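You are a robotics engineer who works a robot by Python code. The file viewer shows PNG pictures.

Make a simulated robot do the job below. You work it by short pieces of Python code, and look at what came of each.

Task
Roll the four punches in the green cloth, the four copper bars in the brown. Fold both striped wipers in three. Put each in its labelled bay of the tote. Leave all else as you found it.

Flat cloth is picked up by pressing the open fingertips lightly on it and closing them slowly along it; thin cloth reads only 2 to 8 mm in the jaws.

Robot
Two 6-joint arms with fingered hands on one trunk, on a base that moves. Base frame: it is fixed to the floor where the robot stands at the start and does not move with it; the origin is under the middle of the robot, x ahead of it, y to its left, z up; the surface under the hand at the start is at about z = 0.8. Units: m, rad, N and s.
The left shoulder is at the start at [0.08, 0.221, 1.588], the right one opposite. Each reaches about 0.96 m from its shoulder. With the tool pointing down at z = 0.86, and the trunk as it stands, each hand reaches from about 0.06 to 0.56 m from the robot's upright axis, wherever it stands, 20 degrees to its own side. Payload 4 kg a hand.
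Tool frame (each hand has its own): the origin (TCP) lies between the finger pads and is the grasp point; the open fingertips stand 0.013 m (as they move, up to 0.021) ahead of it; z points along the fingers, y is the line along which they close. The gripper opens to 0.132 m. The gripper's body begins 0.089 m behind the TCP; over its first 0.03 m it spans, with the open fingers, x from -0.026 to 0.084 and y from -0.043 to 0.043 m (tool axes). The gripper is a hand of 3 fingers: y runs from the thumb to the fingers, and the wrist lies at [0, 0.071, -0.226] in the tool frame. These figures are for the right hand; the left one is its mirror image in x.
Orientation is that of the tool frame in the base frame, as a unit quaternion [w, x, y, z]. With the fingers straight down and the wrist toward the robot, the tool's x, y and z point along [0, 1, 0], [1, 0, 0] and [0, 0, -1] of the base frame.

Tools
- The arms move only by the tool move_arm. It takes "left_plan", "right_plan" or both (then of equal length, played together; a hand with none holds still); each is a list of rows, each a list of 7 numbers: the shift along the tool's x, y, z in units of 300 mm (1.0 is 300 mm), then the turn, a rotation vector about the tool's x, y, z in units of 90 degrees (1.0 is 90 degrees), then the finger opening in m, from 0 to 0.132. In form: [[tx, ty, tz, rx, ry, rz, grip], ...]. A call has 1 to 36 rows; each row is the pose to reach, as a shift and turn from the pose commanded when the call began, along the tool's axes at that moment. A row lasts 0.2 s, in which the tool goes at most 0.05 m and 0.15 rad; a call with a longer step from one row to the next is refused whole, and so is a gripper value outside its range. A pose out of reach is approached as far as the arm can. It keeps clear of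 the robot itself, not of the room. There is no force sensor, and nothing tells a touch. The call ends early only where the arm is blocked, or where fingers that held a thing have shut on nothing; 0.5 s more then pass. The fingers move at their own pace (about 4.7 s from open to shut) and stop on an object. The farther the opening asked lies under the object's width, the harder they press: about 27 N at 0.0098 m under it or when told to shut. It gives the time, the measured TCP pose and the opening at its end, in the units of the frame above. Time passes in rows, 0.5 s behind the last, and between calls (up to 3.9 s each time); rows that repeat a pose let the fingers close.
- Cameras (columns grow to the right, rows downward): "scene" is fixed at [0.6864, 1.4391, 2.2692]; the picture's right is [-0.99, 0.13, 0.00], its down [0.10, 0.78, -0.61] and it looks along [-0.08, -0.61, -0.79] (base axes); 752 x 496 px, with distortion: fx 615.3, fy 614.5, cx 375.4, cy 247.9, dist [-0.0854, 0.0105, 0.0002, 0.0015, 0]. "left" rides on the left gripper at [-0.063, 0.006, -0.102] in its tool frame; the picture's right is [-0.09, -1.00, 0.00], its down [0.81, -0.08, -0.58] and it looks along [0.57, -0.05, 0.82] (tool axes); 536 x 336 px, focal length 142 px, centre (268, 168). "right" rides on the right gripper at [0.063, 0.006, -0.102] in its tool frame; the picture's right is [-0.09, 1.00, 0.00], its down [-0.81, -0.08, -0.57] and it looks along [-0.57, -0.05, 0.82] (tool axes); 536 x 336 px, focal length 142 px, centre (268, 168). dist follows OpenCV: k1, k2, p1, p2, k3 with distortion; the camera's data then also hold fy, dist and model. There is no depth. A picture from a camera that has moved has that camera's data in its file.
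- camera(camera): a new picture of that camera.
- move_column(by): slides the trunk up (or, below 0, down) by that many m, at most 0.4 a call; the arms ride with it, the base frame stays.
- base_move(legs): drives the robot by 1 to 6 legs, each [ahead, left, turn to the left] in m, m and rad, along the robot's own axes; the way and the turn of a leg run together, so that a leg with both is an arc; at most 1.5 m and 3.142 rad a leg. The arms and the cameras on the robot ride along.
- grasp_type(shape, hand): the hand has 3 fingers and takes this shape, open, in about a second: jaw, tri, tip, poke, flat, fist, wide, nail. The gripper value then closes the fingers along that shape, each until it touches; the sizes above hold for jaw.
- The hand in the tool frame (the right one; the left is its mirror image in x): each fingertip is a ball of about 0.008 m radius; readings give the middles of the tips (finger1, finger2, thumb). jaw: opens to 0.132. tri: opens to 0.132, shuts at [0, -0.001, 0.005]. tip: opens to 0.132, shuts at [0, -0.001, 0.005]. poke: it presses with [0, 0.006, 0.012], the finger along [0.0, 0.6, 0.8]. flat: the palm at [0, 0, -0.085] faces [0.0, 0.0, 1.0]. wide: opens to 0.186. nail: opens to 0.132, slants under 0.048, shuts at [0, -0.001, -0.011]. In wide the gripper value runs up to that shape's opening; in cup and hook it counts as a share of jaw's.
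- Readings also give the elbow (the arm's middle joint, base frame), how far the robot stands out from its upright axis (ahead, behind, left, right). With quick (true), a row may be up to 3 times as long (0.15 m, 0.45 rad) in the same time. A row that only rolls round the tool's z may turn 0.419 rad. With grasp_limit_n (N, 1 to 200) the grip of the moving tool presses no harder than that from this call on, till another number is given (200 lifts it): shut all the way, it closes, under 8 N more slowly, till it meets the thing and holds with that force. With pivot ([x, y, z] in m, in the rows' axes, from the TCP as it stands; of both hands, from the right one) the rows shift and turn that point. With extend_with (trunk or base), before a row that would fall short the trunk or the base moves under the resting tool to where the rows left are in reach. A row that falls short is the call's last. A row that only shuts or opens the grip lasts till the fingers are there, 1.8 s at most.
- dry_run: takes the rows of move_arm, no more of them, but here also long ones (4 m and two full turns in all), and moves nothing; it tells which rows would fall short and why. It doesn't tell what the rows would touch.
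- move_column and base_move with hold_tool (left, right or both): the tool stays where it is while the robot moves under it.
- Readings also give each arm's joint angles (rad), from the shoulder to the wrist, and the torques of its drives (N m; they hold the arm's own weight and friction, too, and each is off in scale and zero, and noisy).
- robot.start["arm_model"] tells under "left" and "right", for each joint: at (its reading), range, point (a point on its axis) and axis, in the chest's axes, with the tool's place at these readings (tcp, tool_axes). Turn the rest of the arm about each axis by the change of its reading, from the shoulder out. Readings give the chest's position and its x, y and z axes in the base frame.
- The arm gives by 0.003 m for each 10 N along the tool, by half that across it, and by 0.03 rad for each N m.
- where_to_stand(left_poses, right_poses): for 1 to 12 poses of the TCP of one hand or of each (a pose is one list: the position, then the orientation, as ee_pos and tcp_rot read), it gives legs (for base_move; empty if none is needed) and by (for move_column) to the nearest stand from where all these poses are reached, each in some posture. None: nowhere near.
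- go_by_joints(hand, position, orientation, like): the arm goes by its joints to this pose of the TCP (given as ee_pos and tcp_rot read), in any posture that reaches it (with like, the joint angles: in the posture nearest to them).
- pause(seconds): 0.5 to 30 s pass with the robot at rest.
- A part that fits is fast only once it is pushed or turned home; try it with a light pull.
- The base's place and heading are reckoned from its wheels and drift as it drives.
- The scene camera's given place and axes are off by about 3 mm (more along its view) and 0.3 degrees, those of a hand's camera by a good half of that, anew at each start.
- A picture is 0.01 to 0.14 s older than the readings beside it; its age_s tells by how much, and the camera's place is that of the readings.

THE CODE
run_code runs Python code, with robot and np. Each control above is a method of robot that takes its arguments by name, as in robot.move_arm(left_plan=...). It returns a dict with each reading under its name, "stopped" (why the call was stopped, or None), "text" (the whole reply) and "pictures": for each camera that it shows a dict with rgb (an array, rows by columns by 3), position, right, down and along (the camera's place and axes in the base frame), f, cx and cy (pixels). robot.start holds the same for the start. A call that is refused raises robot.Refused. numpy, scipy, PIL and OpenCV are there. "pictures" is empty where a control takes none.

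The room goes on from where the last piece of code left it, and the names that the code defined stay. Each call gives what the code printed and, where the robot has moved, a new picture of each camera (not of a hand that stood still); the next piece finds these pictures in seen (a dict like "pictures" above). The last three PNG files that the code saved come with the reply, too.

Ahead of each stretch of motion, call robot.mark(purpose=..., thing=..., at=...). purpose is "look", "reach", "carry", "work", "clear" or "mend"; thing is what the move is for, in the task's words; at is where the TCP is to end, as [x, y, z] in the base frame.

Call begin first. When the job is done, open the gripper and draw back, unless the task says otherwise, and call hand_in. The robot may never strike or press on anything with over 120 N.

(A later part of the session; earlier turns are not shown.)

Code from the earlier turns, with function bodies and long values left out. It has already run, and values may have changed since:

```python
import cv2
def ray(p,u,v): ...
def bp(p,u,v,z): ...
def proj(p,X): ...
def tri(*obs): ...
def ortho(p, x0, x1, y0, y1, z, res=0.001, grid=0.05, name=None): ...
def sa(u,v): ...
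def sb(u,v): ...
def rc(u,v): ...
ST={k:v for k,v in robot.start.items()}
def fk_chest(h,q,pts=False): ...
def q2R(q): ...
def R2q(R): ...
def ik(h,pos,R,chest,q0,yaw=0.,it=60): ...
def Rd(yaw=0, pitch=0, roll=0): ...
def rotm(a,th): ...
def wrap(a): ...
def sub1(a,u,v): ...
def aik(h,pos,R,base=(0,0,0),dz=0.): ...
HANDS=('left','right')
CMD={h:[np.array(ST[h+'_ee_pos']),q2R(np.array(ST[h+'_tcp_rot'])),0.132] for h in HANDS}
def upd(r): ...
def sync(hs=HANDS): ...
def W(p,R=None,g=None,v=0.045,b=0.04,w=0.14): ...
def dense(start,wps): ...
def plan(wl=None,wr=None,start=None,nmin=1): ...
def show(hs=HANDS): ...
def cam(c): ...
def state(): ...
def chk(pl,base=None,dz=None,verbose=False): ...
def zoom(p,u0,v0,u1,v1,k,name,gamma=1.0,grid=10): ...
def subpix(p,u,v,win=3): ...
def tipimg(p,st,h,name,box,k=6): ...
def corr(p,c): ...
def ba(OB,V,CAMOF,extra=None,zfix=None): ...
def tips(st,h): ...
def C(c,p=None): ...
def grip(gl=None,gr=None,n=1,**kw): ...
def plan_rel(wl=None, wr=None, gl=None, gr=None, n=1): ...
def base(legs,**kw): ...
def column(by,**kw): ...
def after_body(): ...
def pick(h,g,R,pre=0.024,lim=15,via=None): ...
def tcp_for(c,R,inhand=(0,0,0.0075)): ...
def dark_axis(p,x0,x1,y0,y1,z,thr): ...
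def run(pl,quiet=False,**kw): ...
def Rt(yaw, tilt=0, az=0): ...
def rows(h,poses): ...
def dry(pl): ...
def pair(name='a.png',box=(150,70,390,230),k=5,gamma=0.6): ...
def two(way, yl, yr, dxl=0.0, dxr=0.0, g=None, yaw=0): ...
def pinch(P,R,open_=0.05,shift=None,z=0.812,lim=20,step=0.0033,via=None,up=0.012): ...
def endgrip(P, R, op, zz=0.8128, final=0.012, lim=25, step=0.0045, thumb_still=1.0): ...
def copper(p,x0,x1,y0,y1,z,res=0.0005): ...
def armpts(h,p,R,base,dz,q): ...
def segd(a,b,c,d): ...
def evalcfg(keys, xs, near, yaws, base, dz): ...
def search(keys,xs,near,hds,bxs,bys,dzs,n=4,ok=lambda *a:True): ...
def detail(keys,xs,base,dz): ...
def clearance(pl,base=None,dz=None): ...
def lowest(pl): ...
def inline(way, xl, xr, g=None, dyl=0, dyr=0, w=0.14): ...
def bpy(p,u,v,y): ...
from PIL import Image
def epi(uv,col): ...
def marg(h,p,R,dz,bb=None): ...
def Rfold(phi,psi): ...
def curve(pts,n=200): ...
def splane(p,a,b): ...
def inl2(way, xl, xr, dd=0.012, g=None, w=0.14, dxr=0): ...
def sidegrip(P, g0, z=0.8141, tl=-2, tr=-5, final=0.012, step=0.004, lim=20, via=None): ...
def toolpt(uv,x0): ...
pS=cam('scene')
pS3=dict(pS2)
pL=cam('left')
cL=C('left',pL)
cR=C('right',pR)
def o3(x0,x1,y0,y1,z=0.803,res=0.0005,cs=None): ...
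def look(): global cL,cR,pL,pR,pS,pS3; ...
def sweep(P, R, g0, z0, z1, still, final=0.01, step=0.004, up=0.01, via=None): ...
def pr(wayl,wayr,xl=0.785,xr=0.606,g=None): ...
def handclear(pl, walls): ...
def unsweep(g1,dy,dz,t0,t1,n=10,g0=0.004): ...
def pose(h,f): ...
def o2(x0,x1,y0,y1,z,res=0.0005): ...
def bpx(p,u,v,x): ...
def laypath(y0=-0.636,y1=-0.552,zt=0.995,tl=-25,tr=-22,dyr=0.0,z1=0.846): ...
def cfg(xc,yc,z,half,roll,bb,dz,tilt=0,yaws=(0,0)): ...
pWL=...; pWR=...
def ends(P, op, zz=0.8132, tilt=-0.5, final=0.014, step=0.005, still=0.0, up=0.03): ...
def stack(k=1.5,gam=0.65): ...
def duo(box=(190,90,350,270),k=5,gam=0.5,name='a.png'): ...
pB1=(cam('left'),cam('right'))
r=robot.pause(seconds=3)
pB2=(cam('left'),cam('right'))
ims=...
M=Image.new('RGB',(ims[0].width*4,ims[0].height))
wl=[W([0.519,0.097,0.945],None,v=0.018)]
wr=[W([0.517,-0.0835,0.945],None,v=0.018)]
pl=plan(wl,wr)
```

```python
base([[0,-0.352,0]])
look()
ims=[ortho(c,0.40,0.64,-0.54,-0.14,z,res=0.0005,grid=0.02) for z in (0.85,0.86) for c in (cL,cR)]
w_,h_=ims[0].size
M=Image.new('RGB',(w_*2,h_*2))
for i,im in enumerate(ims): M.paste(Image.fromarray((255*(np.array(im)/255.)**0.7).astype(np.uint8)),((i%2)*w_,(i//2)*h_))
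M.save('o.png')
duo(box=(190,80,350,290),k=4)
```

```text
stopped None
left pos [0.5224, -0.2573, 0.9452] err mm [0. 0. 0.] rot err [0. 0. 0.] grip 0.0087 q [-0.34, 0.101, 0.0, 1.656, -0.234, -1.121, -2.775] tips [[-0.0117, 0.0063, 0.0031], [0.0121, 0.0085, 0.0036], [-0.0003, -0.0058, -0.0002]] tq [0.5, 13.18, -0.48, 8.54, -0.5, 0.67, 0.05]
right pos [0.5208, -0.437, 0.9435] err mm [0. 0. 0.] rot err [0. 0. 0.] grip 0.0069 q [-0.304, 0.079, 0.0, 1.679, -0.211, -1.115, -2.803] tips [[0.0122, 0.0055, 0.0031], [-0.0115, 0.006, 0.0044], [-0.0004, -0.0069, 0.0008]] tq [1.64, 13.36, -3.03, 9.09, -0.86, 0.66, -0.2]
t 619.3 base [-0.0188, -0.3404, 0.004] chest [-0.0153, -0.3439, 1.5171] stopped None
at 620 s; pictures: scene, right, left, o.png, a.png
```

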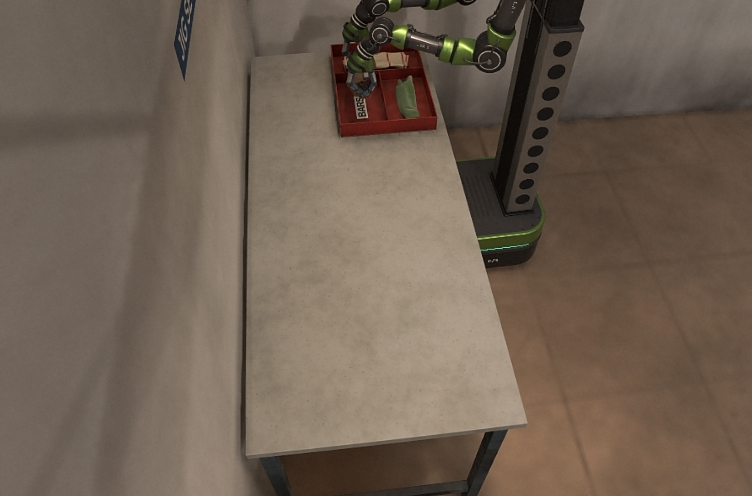

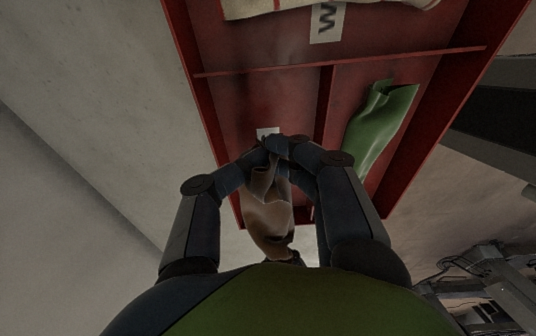

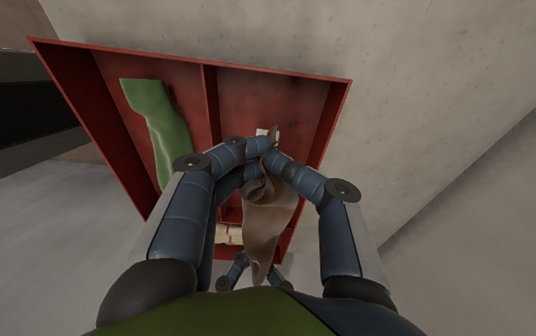

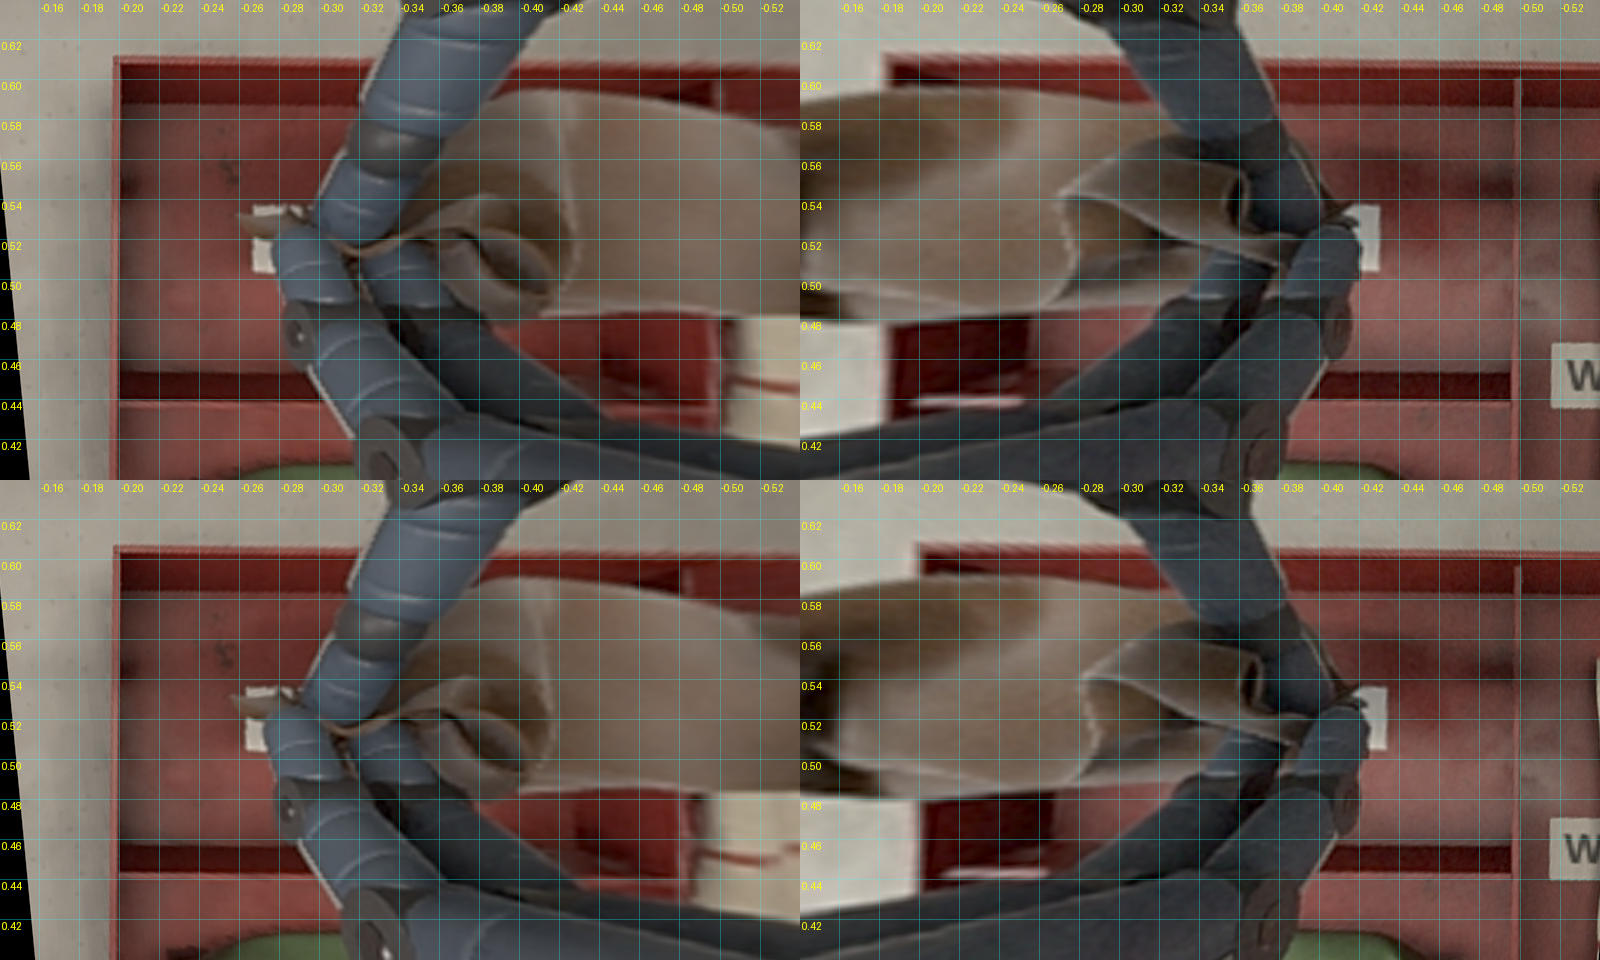

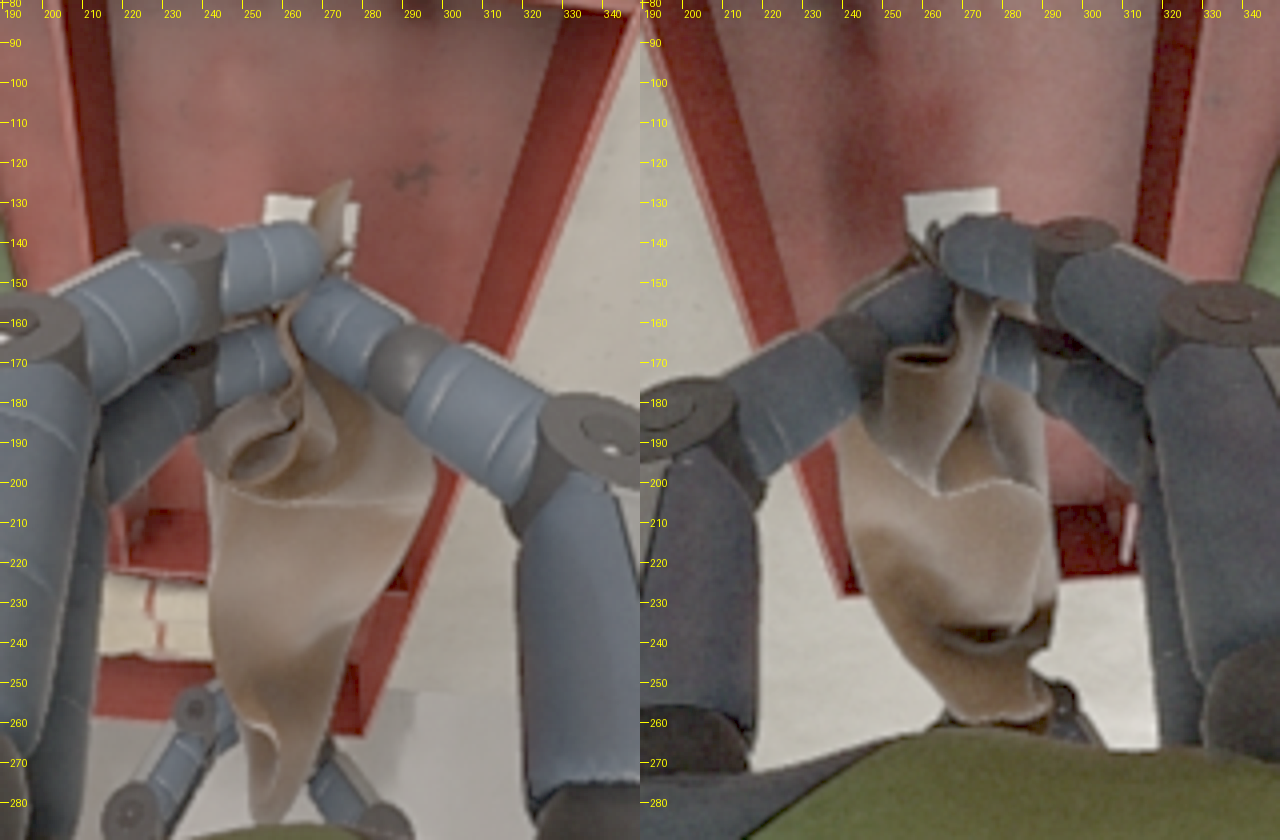

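```python
WALLS=[(1,-0.498,0.85,0.268,0.607),(1,-0.672,0.86,0.268,0.607),(1,-0.198,0.86,0.268,0.607),(0,0.270,0.86,-0.672,-0.196),(0,0.604,0.86,-0.672,-0.196),(0,0.438,0.85,-0.497,-0.196)]
Rl,Rr_=Rt(-180,-1.5),Rt(180,-1.5)
wl=[W([0.5215,-0.2575,0.865],Rl,v=0.02,b=0.008),W([0.5215,-0.2565,0.838],Rl,v=0.007,b=0.004),W([0.5215,-0.2505,0.821],Rl,v=0.007)]
wr=[W([0.5195,-0.4375,0.865],Rr_,v=0.02,b=0.008),W([0.5195,-0.4385,0.838],Rr_,v=0.007,b=0.004),W([0.5195,-0.4445,0.821],Rr_,v=0.007)]
pl=plan(wl,wr); chk(pl); ok=dry(pl); hc=handclear(pl,WALLS); print(hc)
print(handclear({h:[[pl[h][-1][0],pl[h][-1][1],0.068]] for h in HANDS},WALLS))
robot.mark(purpose='carry',thing='brown roll into the BARS bay',at=[0.5215,-0.2505,0.821])
if ok and min(x[1][0] for x in hc)>0.01:
    run(pl,grasp_limit_n=30)
    duo(box=(190,80,350,290),k=5)
    zoom(cam('scene'),320,30,440,150,8,'s.png',0.7)
```

```text
left N 11 min margin 0.25 at 0 max joint step 0.06 end q [-0.33  0.14  0.    1.24 -0.29 -0.75 -2.67]
right N 11 min margin 0.20 at 0 max joint step 0.06 end q [-0.28  0.11  0.    1.28 -0.26 -0.75 -2.72]
dry 11 ['every row is in reach']
[('left', (0.0261, 10, 1, -0.198)), ('right', (0.0278, 10, 1, -0.498))]
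[('left', (0.011, 0, 0, 0.604)), ('right', (0.012, 0, 0, 0.438))]
rows 11
left pos [0.5209, -0.2505, 0.8232] err mm [-0.6  0.   2.2] rot err [-0.2  0.2 -0.3] grip 0.0084 q [-0.319, 0.133, 0.0, 1.257, -0.269, -0.759, -2.698] tips [[-0.0117, 0.0063, 0.0031], [0.0121, 0.0085, 0.0036], [-0.0003, -0.0058, -0.0002]] tq [0.49, 11.07, -0.91, 5.86, -0.39, 0.45, 0.08]
right pos [0.5187, -0.4437, 0.8237] err mm [-0.8  0.8  2.7] rot err [ 0.2 -0.   0.2] grip 0.0069 q [-0.286, 0.106, 0.0, 1.292, -0.258, -0.761, -2.721] tips [[0.0122, 0.0055, 0.0031], [-0.0115, 0.006, 0.0044], [-0.0004, -0.0069, 0.0008]] tq [2.02, 9.97, -3.03, 5.6, -0.76, 0.38, -0.2]
t 626.9 base [-0.0188, -0.3403, 0.004] chest [-0.0173, -0.3431, 1.5172] stopped None
at 627 s; pictures: scene, right, left, a.png, s.png
```

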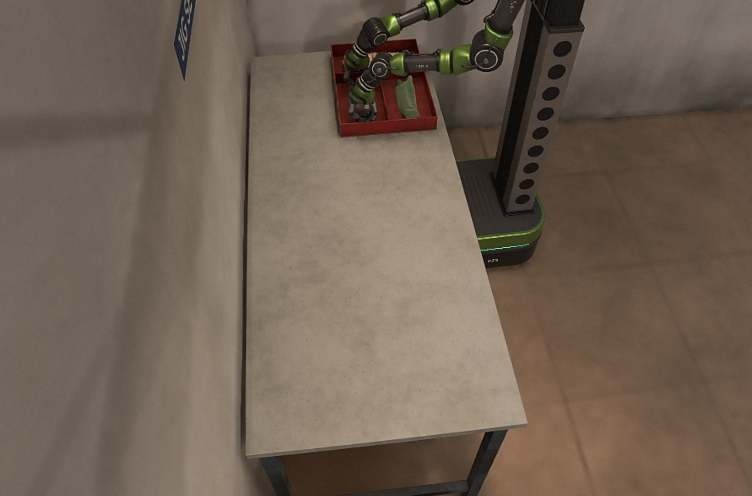

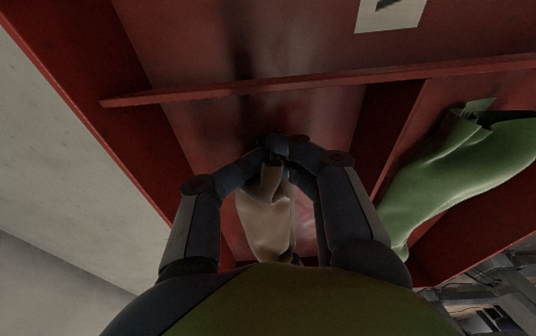

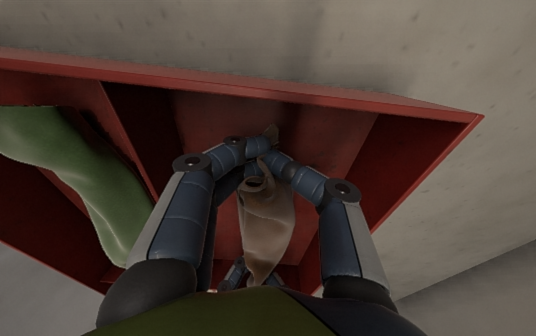

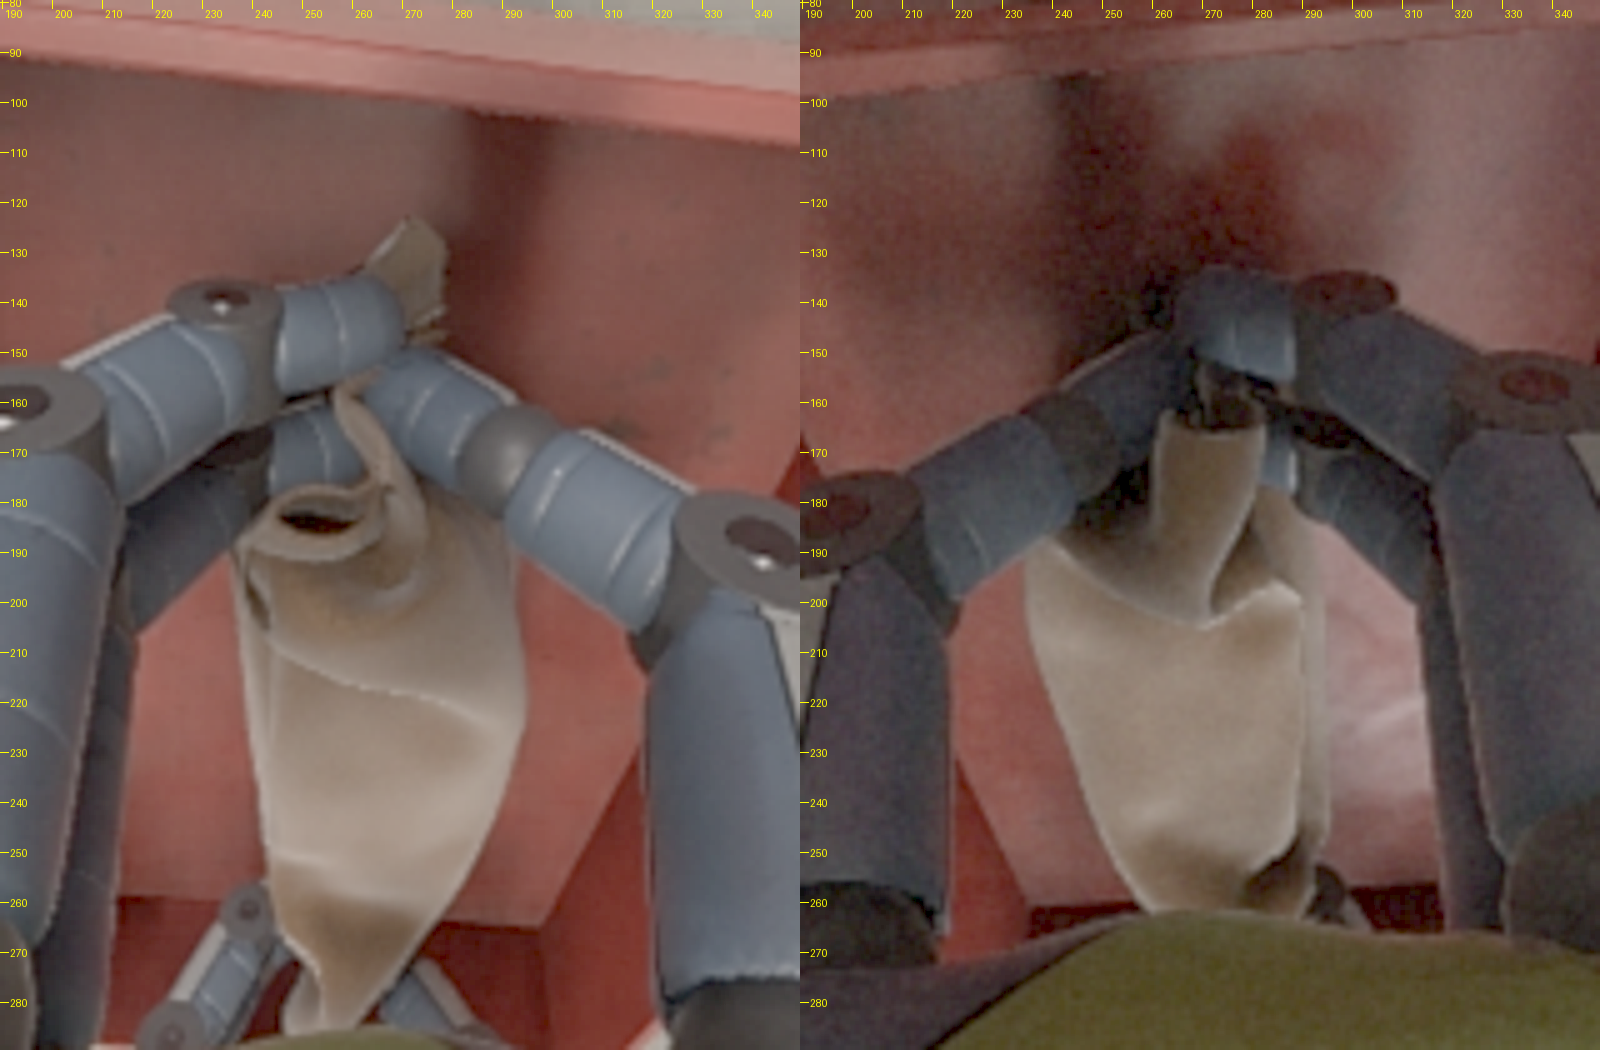

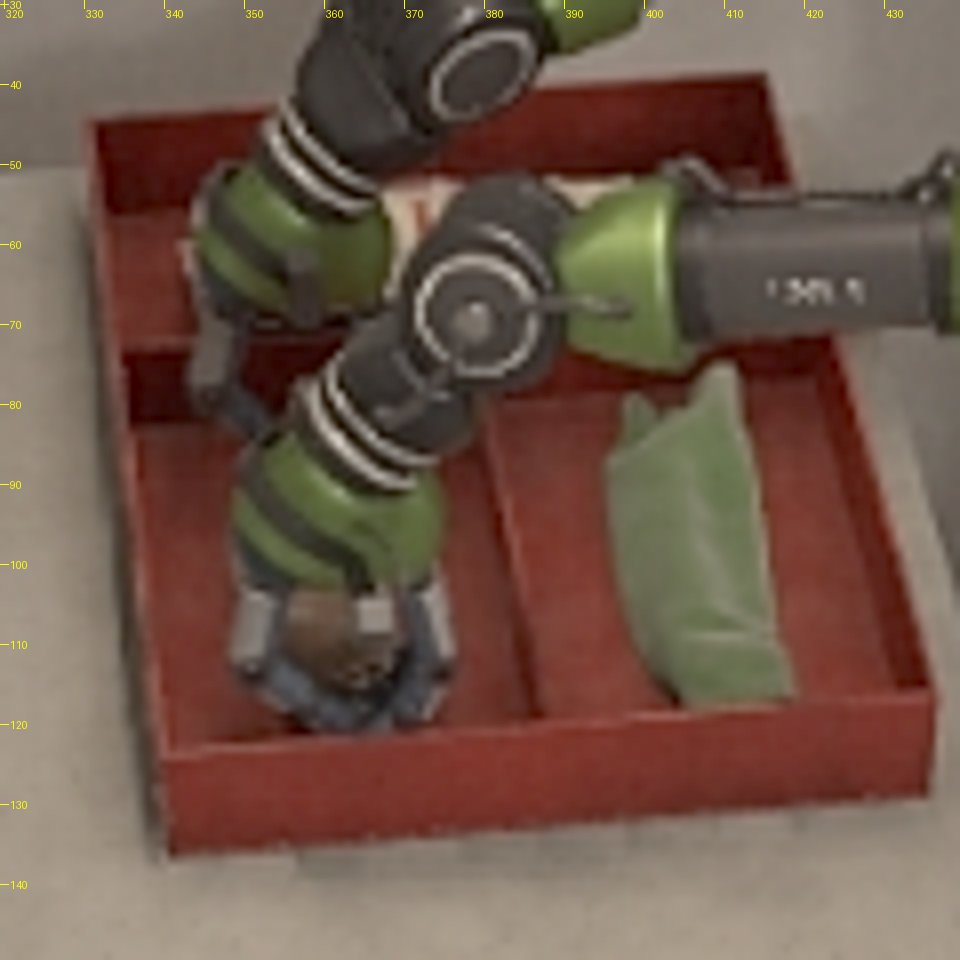

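```python
pl={h:[] for h in HANDS}
for h in HANDS:
    p,R,_=CMD[h]
    for k,g in enumerate(np.linspace(0.014,0.060,9)): pl[h].append([p+np.array([0,0,0.002]),R,float(g)])
st={h:list(pl[h][-1]) for h in HANDS}
wl=[W([0.521,-0.2505,0.832],Rt(-180,-0.5),0.069,v=0.005,b=0.002),W([0.521,-0.2505,0.885],None,0.072,v=0.025,b=0.02),W([0.515,-0.247,0.925],None,0.076,v=0.03)]
wr=[W([0.520,-0.4445,0.832],Rt(180,-0.5),0.069,v=0.005,b=0.002),W([0.520,-0.4445,0.885],None,0.072,v=0.025,b=0.02),W([0.515,-0.444,0.925],None,0.076,v=0.03)]
p2=plan(wl,wr,start=st)
for h in HANDS: pl[h]+=p2[h]
hc=handclear(pl,WALLS); print(hc)
robot.mark(purpose='clear',thing='brown roll in the BARS bay',at=[0.515,-0.247,0.925])
if min(x[1][0] for x in hc)>0.006:
    run(pl); look()
    duo(box=(190,70,350,250),k=5)
    o2(0.42,0.62,-0.51,-0.18,0.818,res=0.0004)
    im=Image.open('o.png'); Image.fromarray((255*(np.array(im)/255.)**0.6).astype(np.uint8)).save('o.png')
    zoom(pS,320,30,440,150,8,'s.png',0.7)
```

```text
[('left', (0.0129, 9, 0, 0.604)), ('right', (0.014, 10, 0, 0.438))]
rows 16
left pos [0.5143, -0.2464, 0.9247] err mm [-0.7  0.6 -0.3] rot err [ 0.1  0.1 -0.3] grip 0.0759 q [-0.323, 0.061, 0.0, 1.639, -0.227, -1.045, -2.787] tips [[-0.0123, 0.0462, 0.0058], [0.0124, 0.0463, 0.0054], [-0.0003, -0.0465, 0.0042]] tq [0.63, 10.38, -0.69, 6.55, -0.23, 0.28, 0.02]
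right pos [0.5146, -0.4435, 0.9252] err mm [-0.4  0.5  0.2] rot err [ 0.  -0.2  0.2] grip 0.0759 q [-0.295, 0.045, 0.0, 1.658, -0.22, -1.044, -2.796] tips [[0.0122, 0.0464, 0.005], [-0.0106, 0.0456, 0.0047], [-0.0004, -0.0474, 0.0046]] tq [1.56, 10.58, -3.09, 7.08, -0.54, 0.27, -0.19]
t 633.0 base [-0.0188, -0.3403, 0.004] chest [-0.0168, -0.3432, 1.5171] stopped None
at 633 s; pictures: scene, right, left, a.png, o.png, s.png
```

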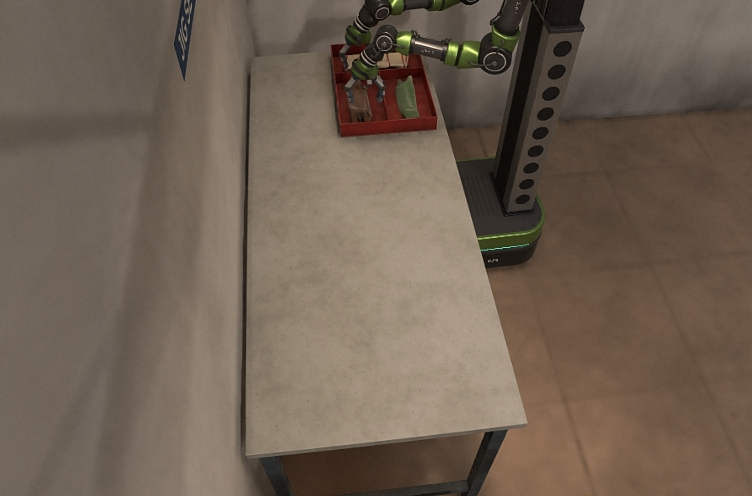

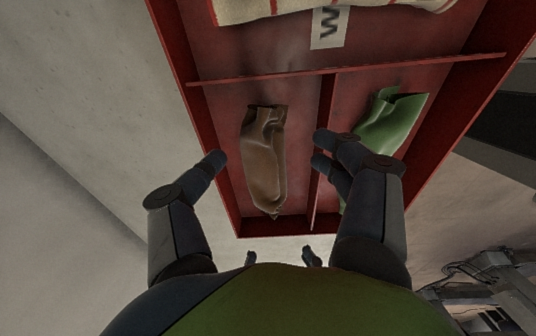

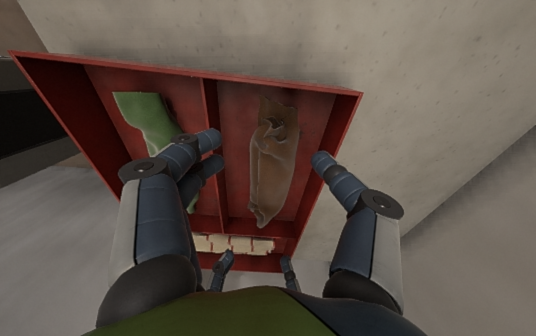

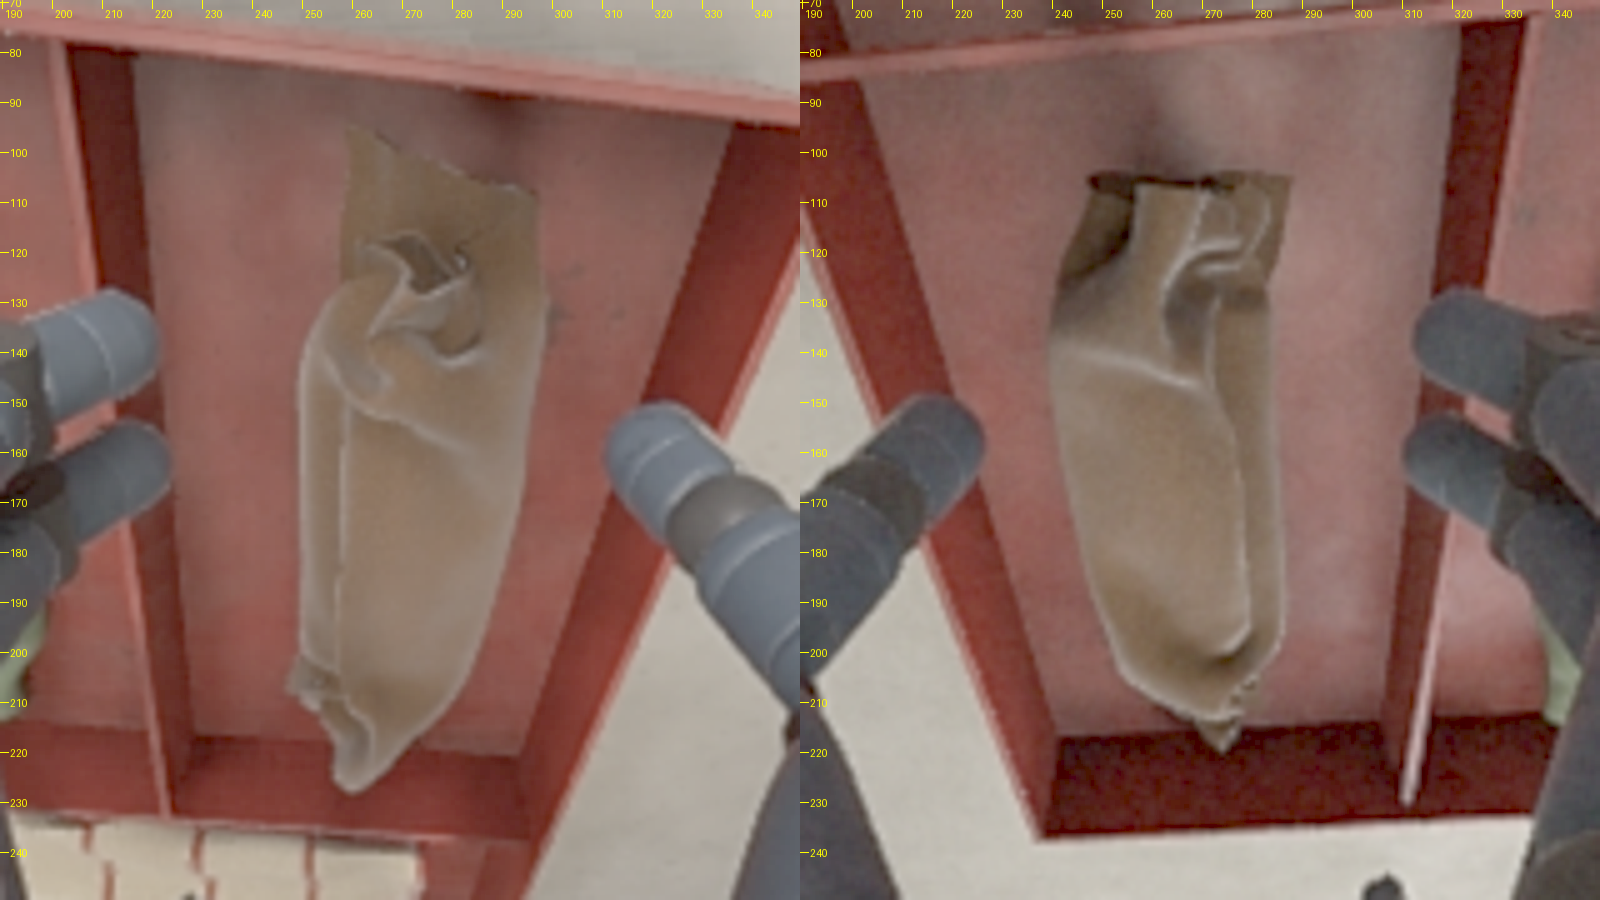

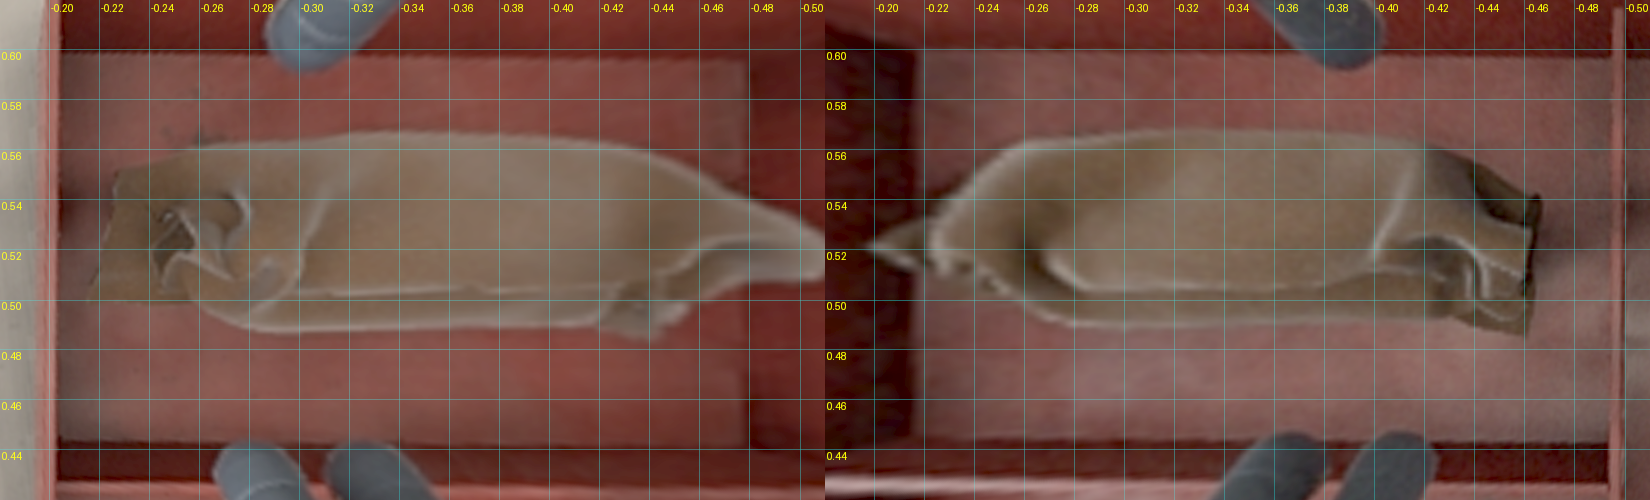

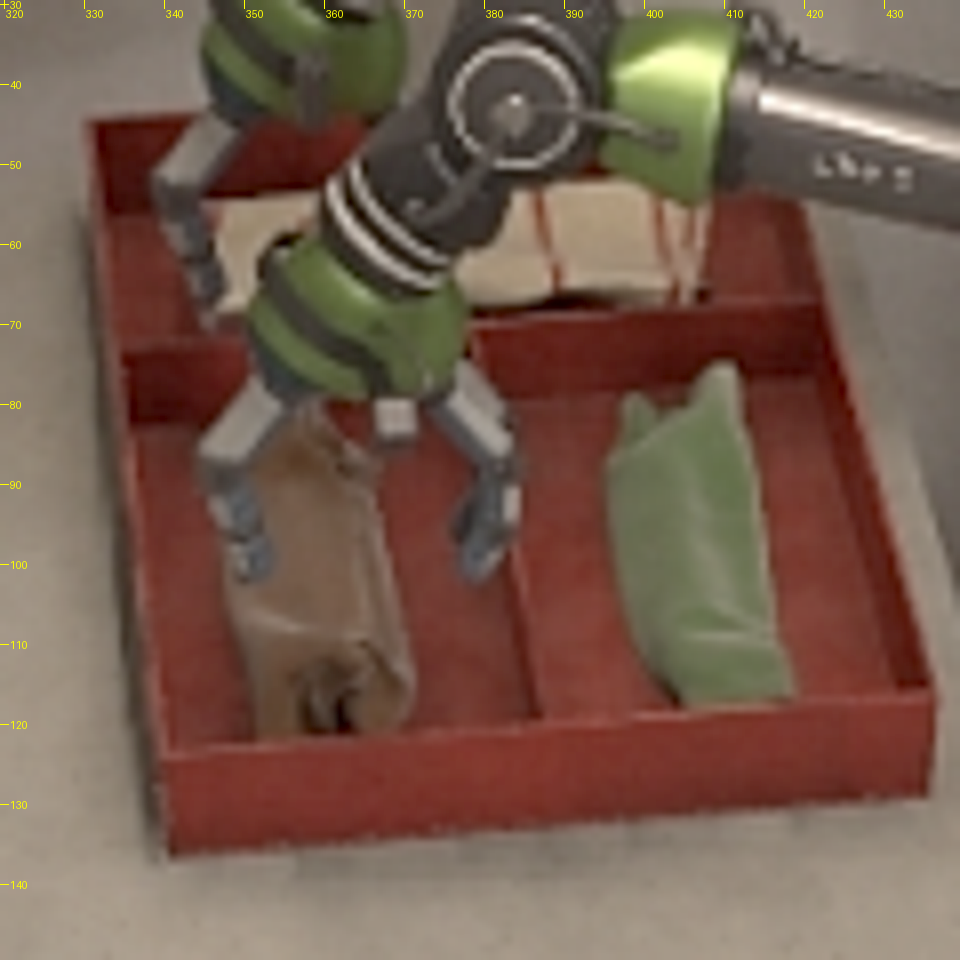

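```python
by=ST['robot x, y, heading'][1]
wl=[W([0.46,by+0.094,0.985],None,0.09,v=0.035,b=0.04),W([0.33,by+0.10,1.02],None,0.10,v=0.035)]
wr=[W([0.46,by-0.10,0.985],None,0.09,v=0.035,b=0.04),W([0.33,by-0.10,1.02],None,0.10,v=0.035)]
pl=plan(wl,wr); chk(pl); c=clearance(pl); ok=dry(pl)
robot.mark(purpose='clear',thing='the packed tote',at=[0.33,by+0.10,1.02])
if ok:
    run(pl); look()
    p0=robot.start['pictures']['scene']
    M=Image.new('RGB',(1504,992//2*2+0))
    M=Image.new('RGB',(752*2,496)); M.paste(Image.fromarray(p0['rgb']),(0,0)); M.paste(Image.fromarray(pS['rgb']),(752,0)); M.save('s.png')
    a=zoom(p0,315,25,450,150,6,None,0.7); b_=zoom(pS,315,25,450,150,6,None,0.7)
    M=Image.new('RGB',(a.width*2,a.height)); M.paste(a,(0,0)); M.paste(b_,(a.width,0)); M.save('a.png')
    o2(0.24,0.64,-0.70,-0.17,0.82,res=0.0006)
    im=Image.open('o.png'); Image.fromarray((255*(np.array(im)/255.)**0.6).astype(np.uint8)).save('o.png')
```

```text
left N 8 min margin 0.23 at 1 max joint step 0.12 end q [-0.56 -0.36  0.    2.32 -0.35 -1.36 -2.62]
right N 8 min margin 0.20 at 0 max joint step 0.12 end q [-0.54 -0.37  0.    2.33 -0.34 -1.35 -2.63]
arm-arm clearance min 0.099 at 2
dry 8 ['every row is in reach']
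rows 8
left pos [0.3295, -0.2394, 1.0208] err mm [-0.5  0.9  0.8] rot err [ 0.2 -0.  -0.3] grip 0.102 q [-0.538, -0.361, 0.0, 2.32, -0.333, -1.351, -2.648] tips [[-0.0123, 0.0574, 0.0056], [0.0119, 0.058, 0.0064], [0.0001, -0.0593, 0.0044]] tq [0.62, 2.17, -0.76, 6.79, -0.25, 0.31, 0.09]
right pos [0.329, -0.4404, 1.0207] err mm [-1.  -0.1  0.7] rot err [ 0.  -0.2  0.2] grip 0.1008 q [-0.548, -0.368, 0.0, 2.325, -0.351, -1.354, -2.62] tips [[0.0124, 0.0581, 0.0056], [-0.0117, 0.0582, 0.006], [0.0002, -0.0588, 0.0038]] tq [1.91, 2.66, -2.8, 6.54, -0.64, 0.21, -0.2]
t 635.2 base [-0.0187, -0.3403, 0.004] chest [-0.0188, -0.3432, 1.5171] stopped None
at 635 s; pictures: scene, right, left, s.png, a.png, o.png
```

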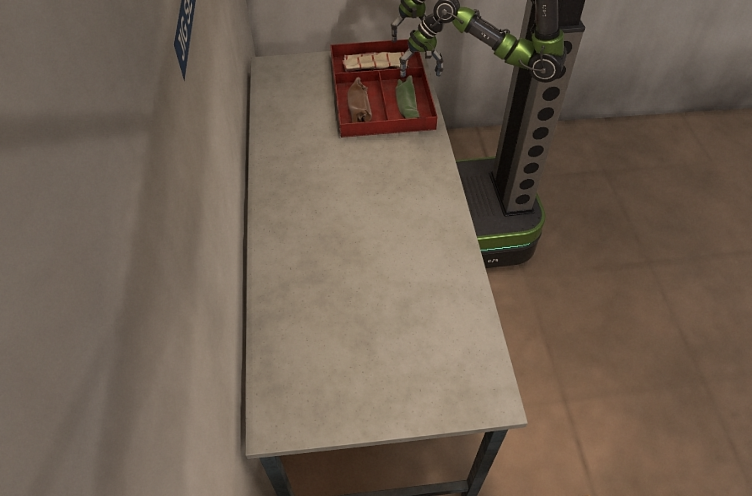

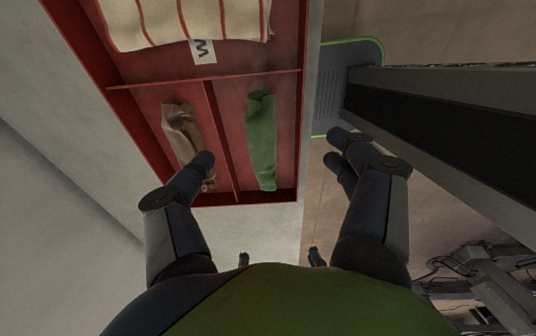

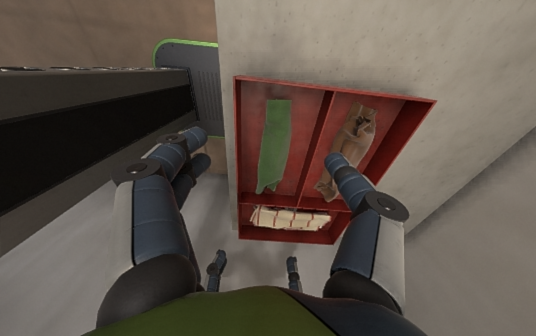

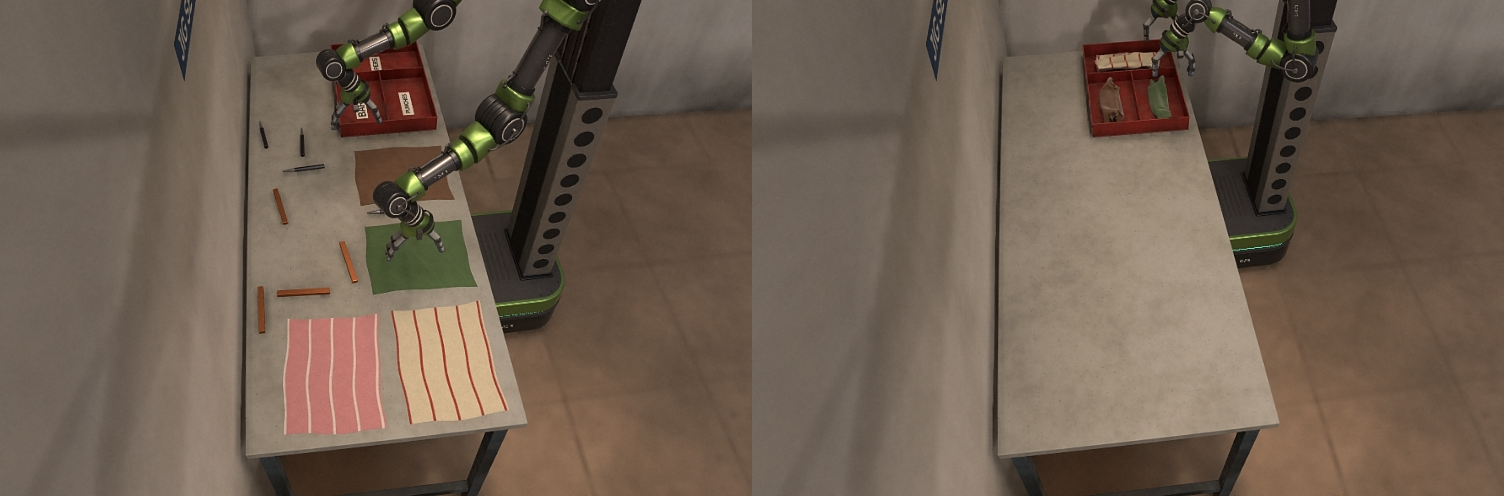

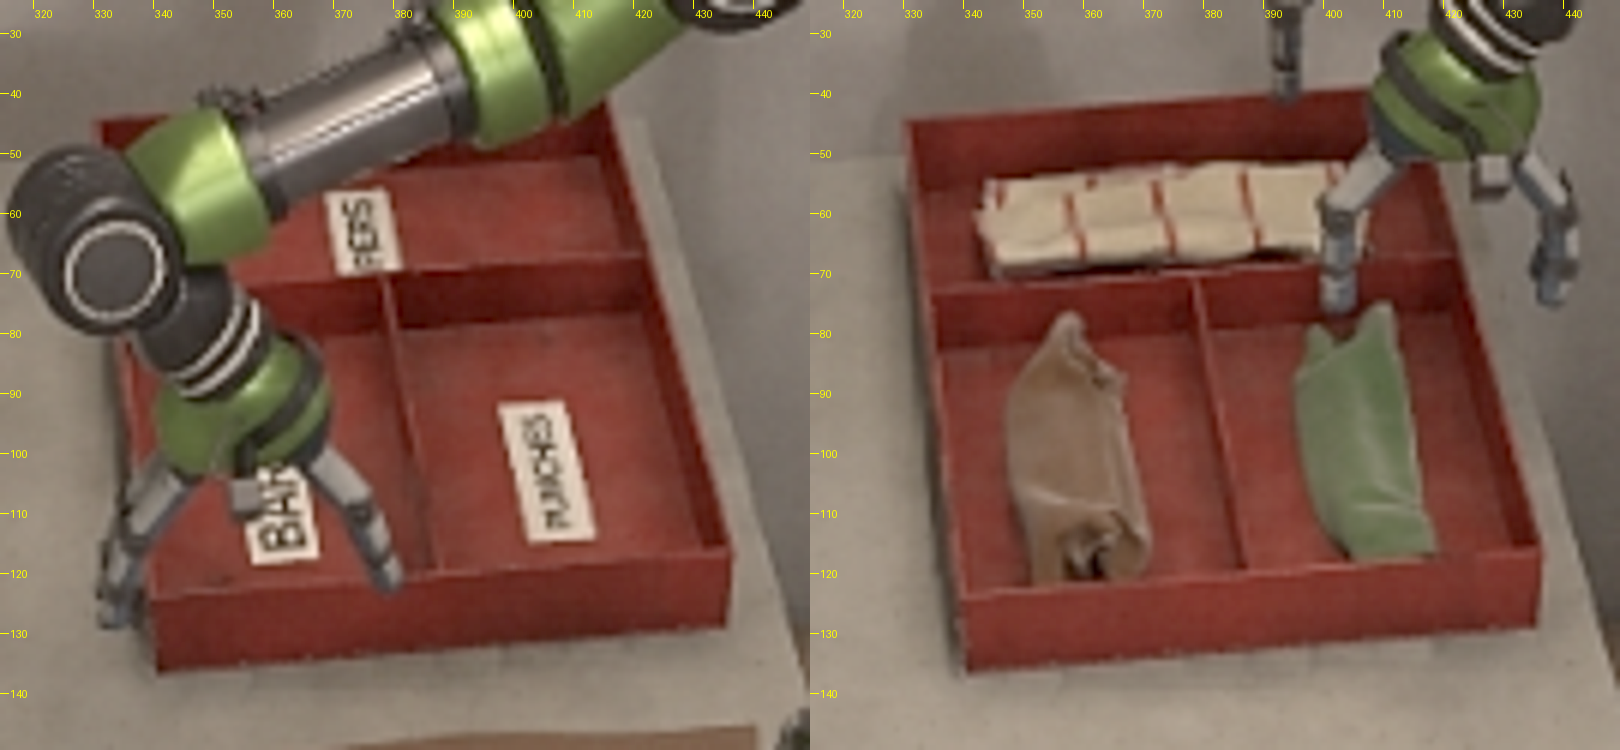

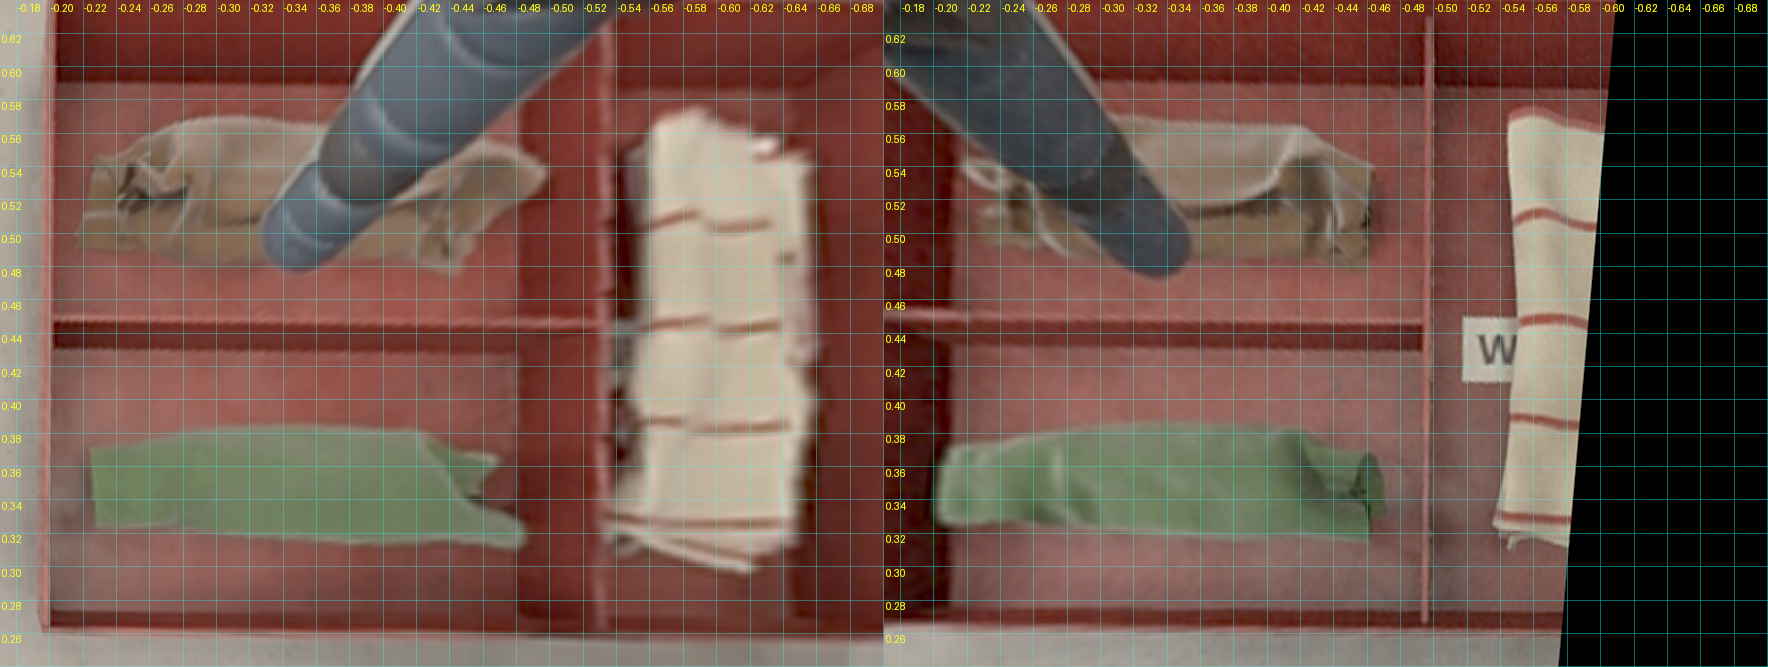

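```python
q0=dict(pS3); q0['rgb']=robot.start['pictures']['scene']['rgb']
im=ortho(q0,0.24,0.86,0.48,0.90,0.801,res=0.0006,grid=0.05,name='s.png')
for nm,cs in (('cream',[(392.5,311),(479,301),(508,411),(411,423.5)]),('pink',[(287,319),(378,314.5),(384,430),(284,434.5)])):
    X=np.array([bp(q0,u,v,0.801) for u,v in cs]); print(nm,[round(float(np.linalg.norm(X[i]-X[(i+1)%4])),3) for i in range(4)])
ims=[ortho(c,0.28,0.60,-0.70,-0.50,0.822,res=0.0004,grid=0.02) for c in (pWL,pWR)]
M=Image.new('RGB',(ims[0].width*2,ims[0].height)); M.paste(ims[0],(0,0)); M.paste(ims[1],(ims[0].width,0))
Image.fromarray((255*(np.array(M)/255.)**0.6).astype(np.uint8)).save('o.png')
zoom(pL,240,190,345,245,12,'a.png',0.9)
```

```text
cream [0.247, 0.332, 0.247, 0.33]
pink [0.253, 0.333, 0.246, 0.331]
at 635 s; pictures: s.png, o.png, a.png
```

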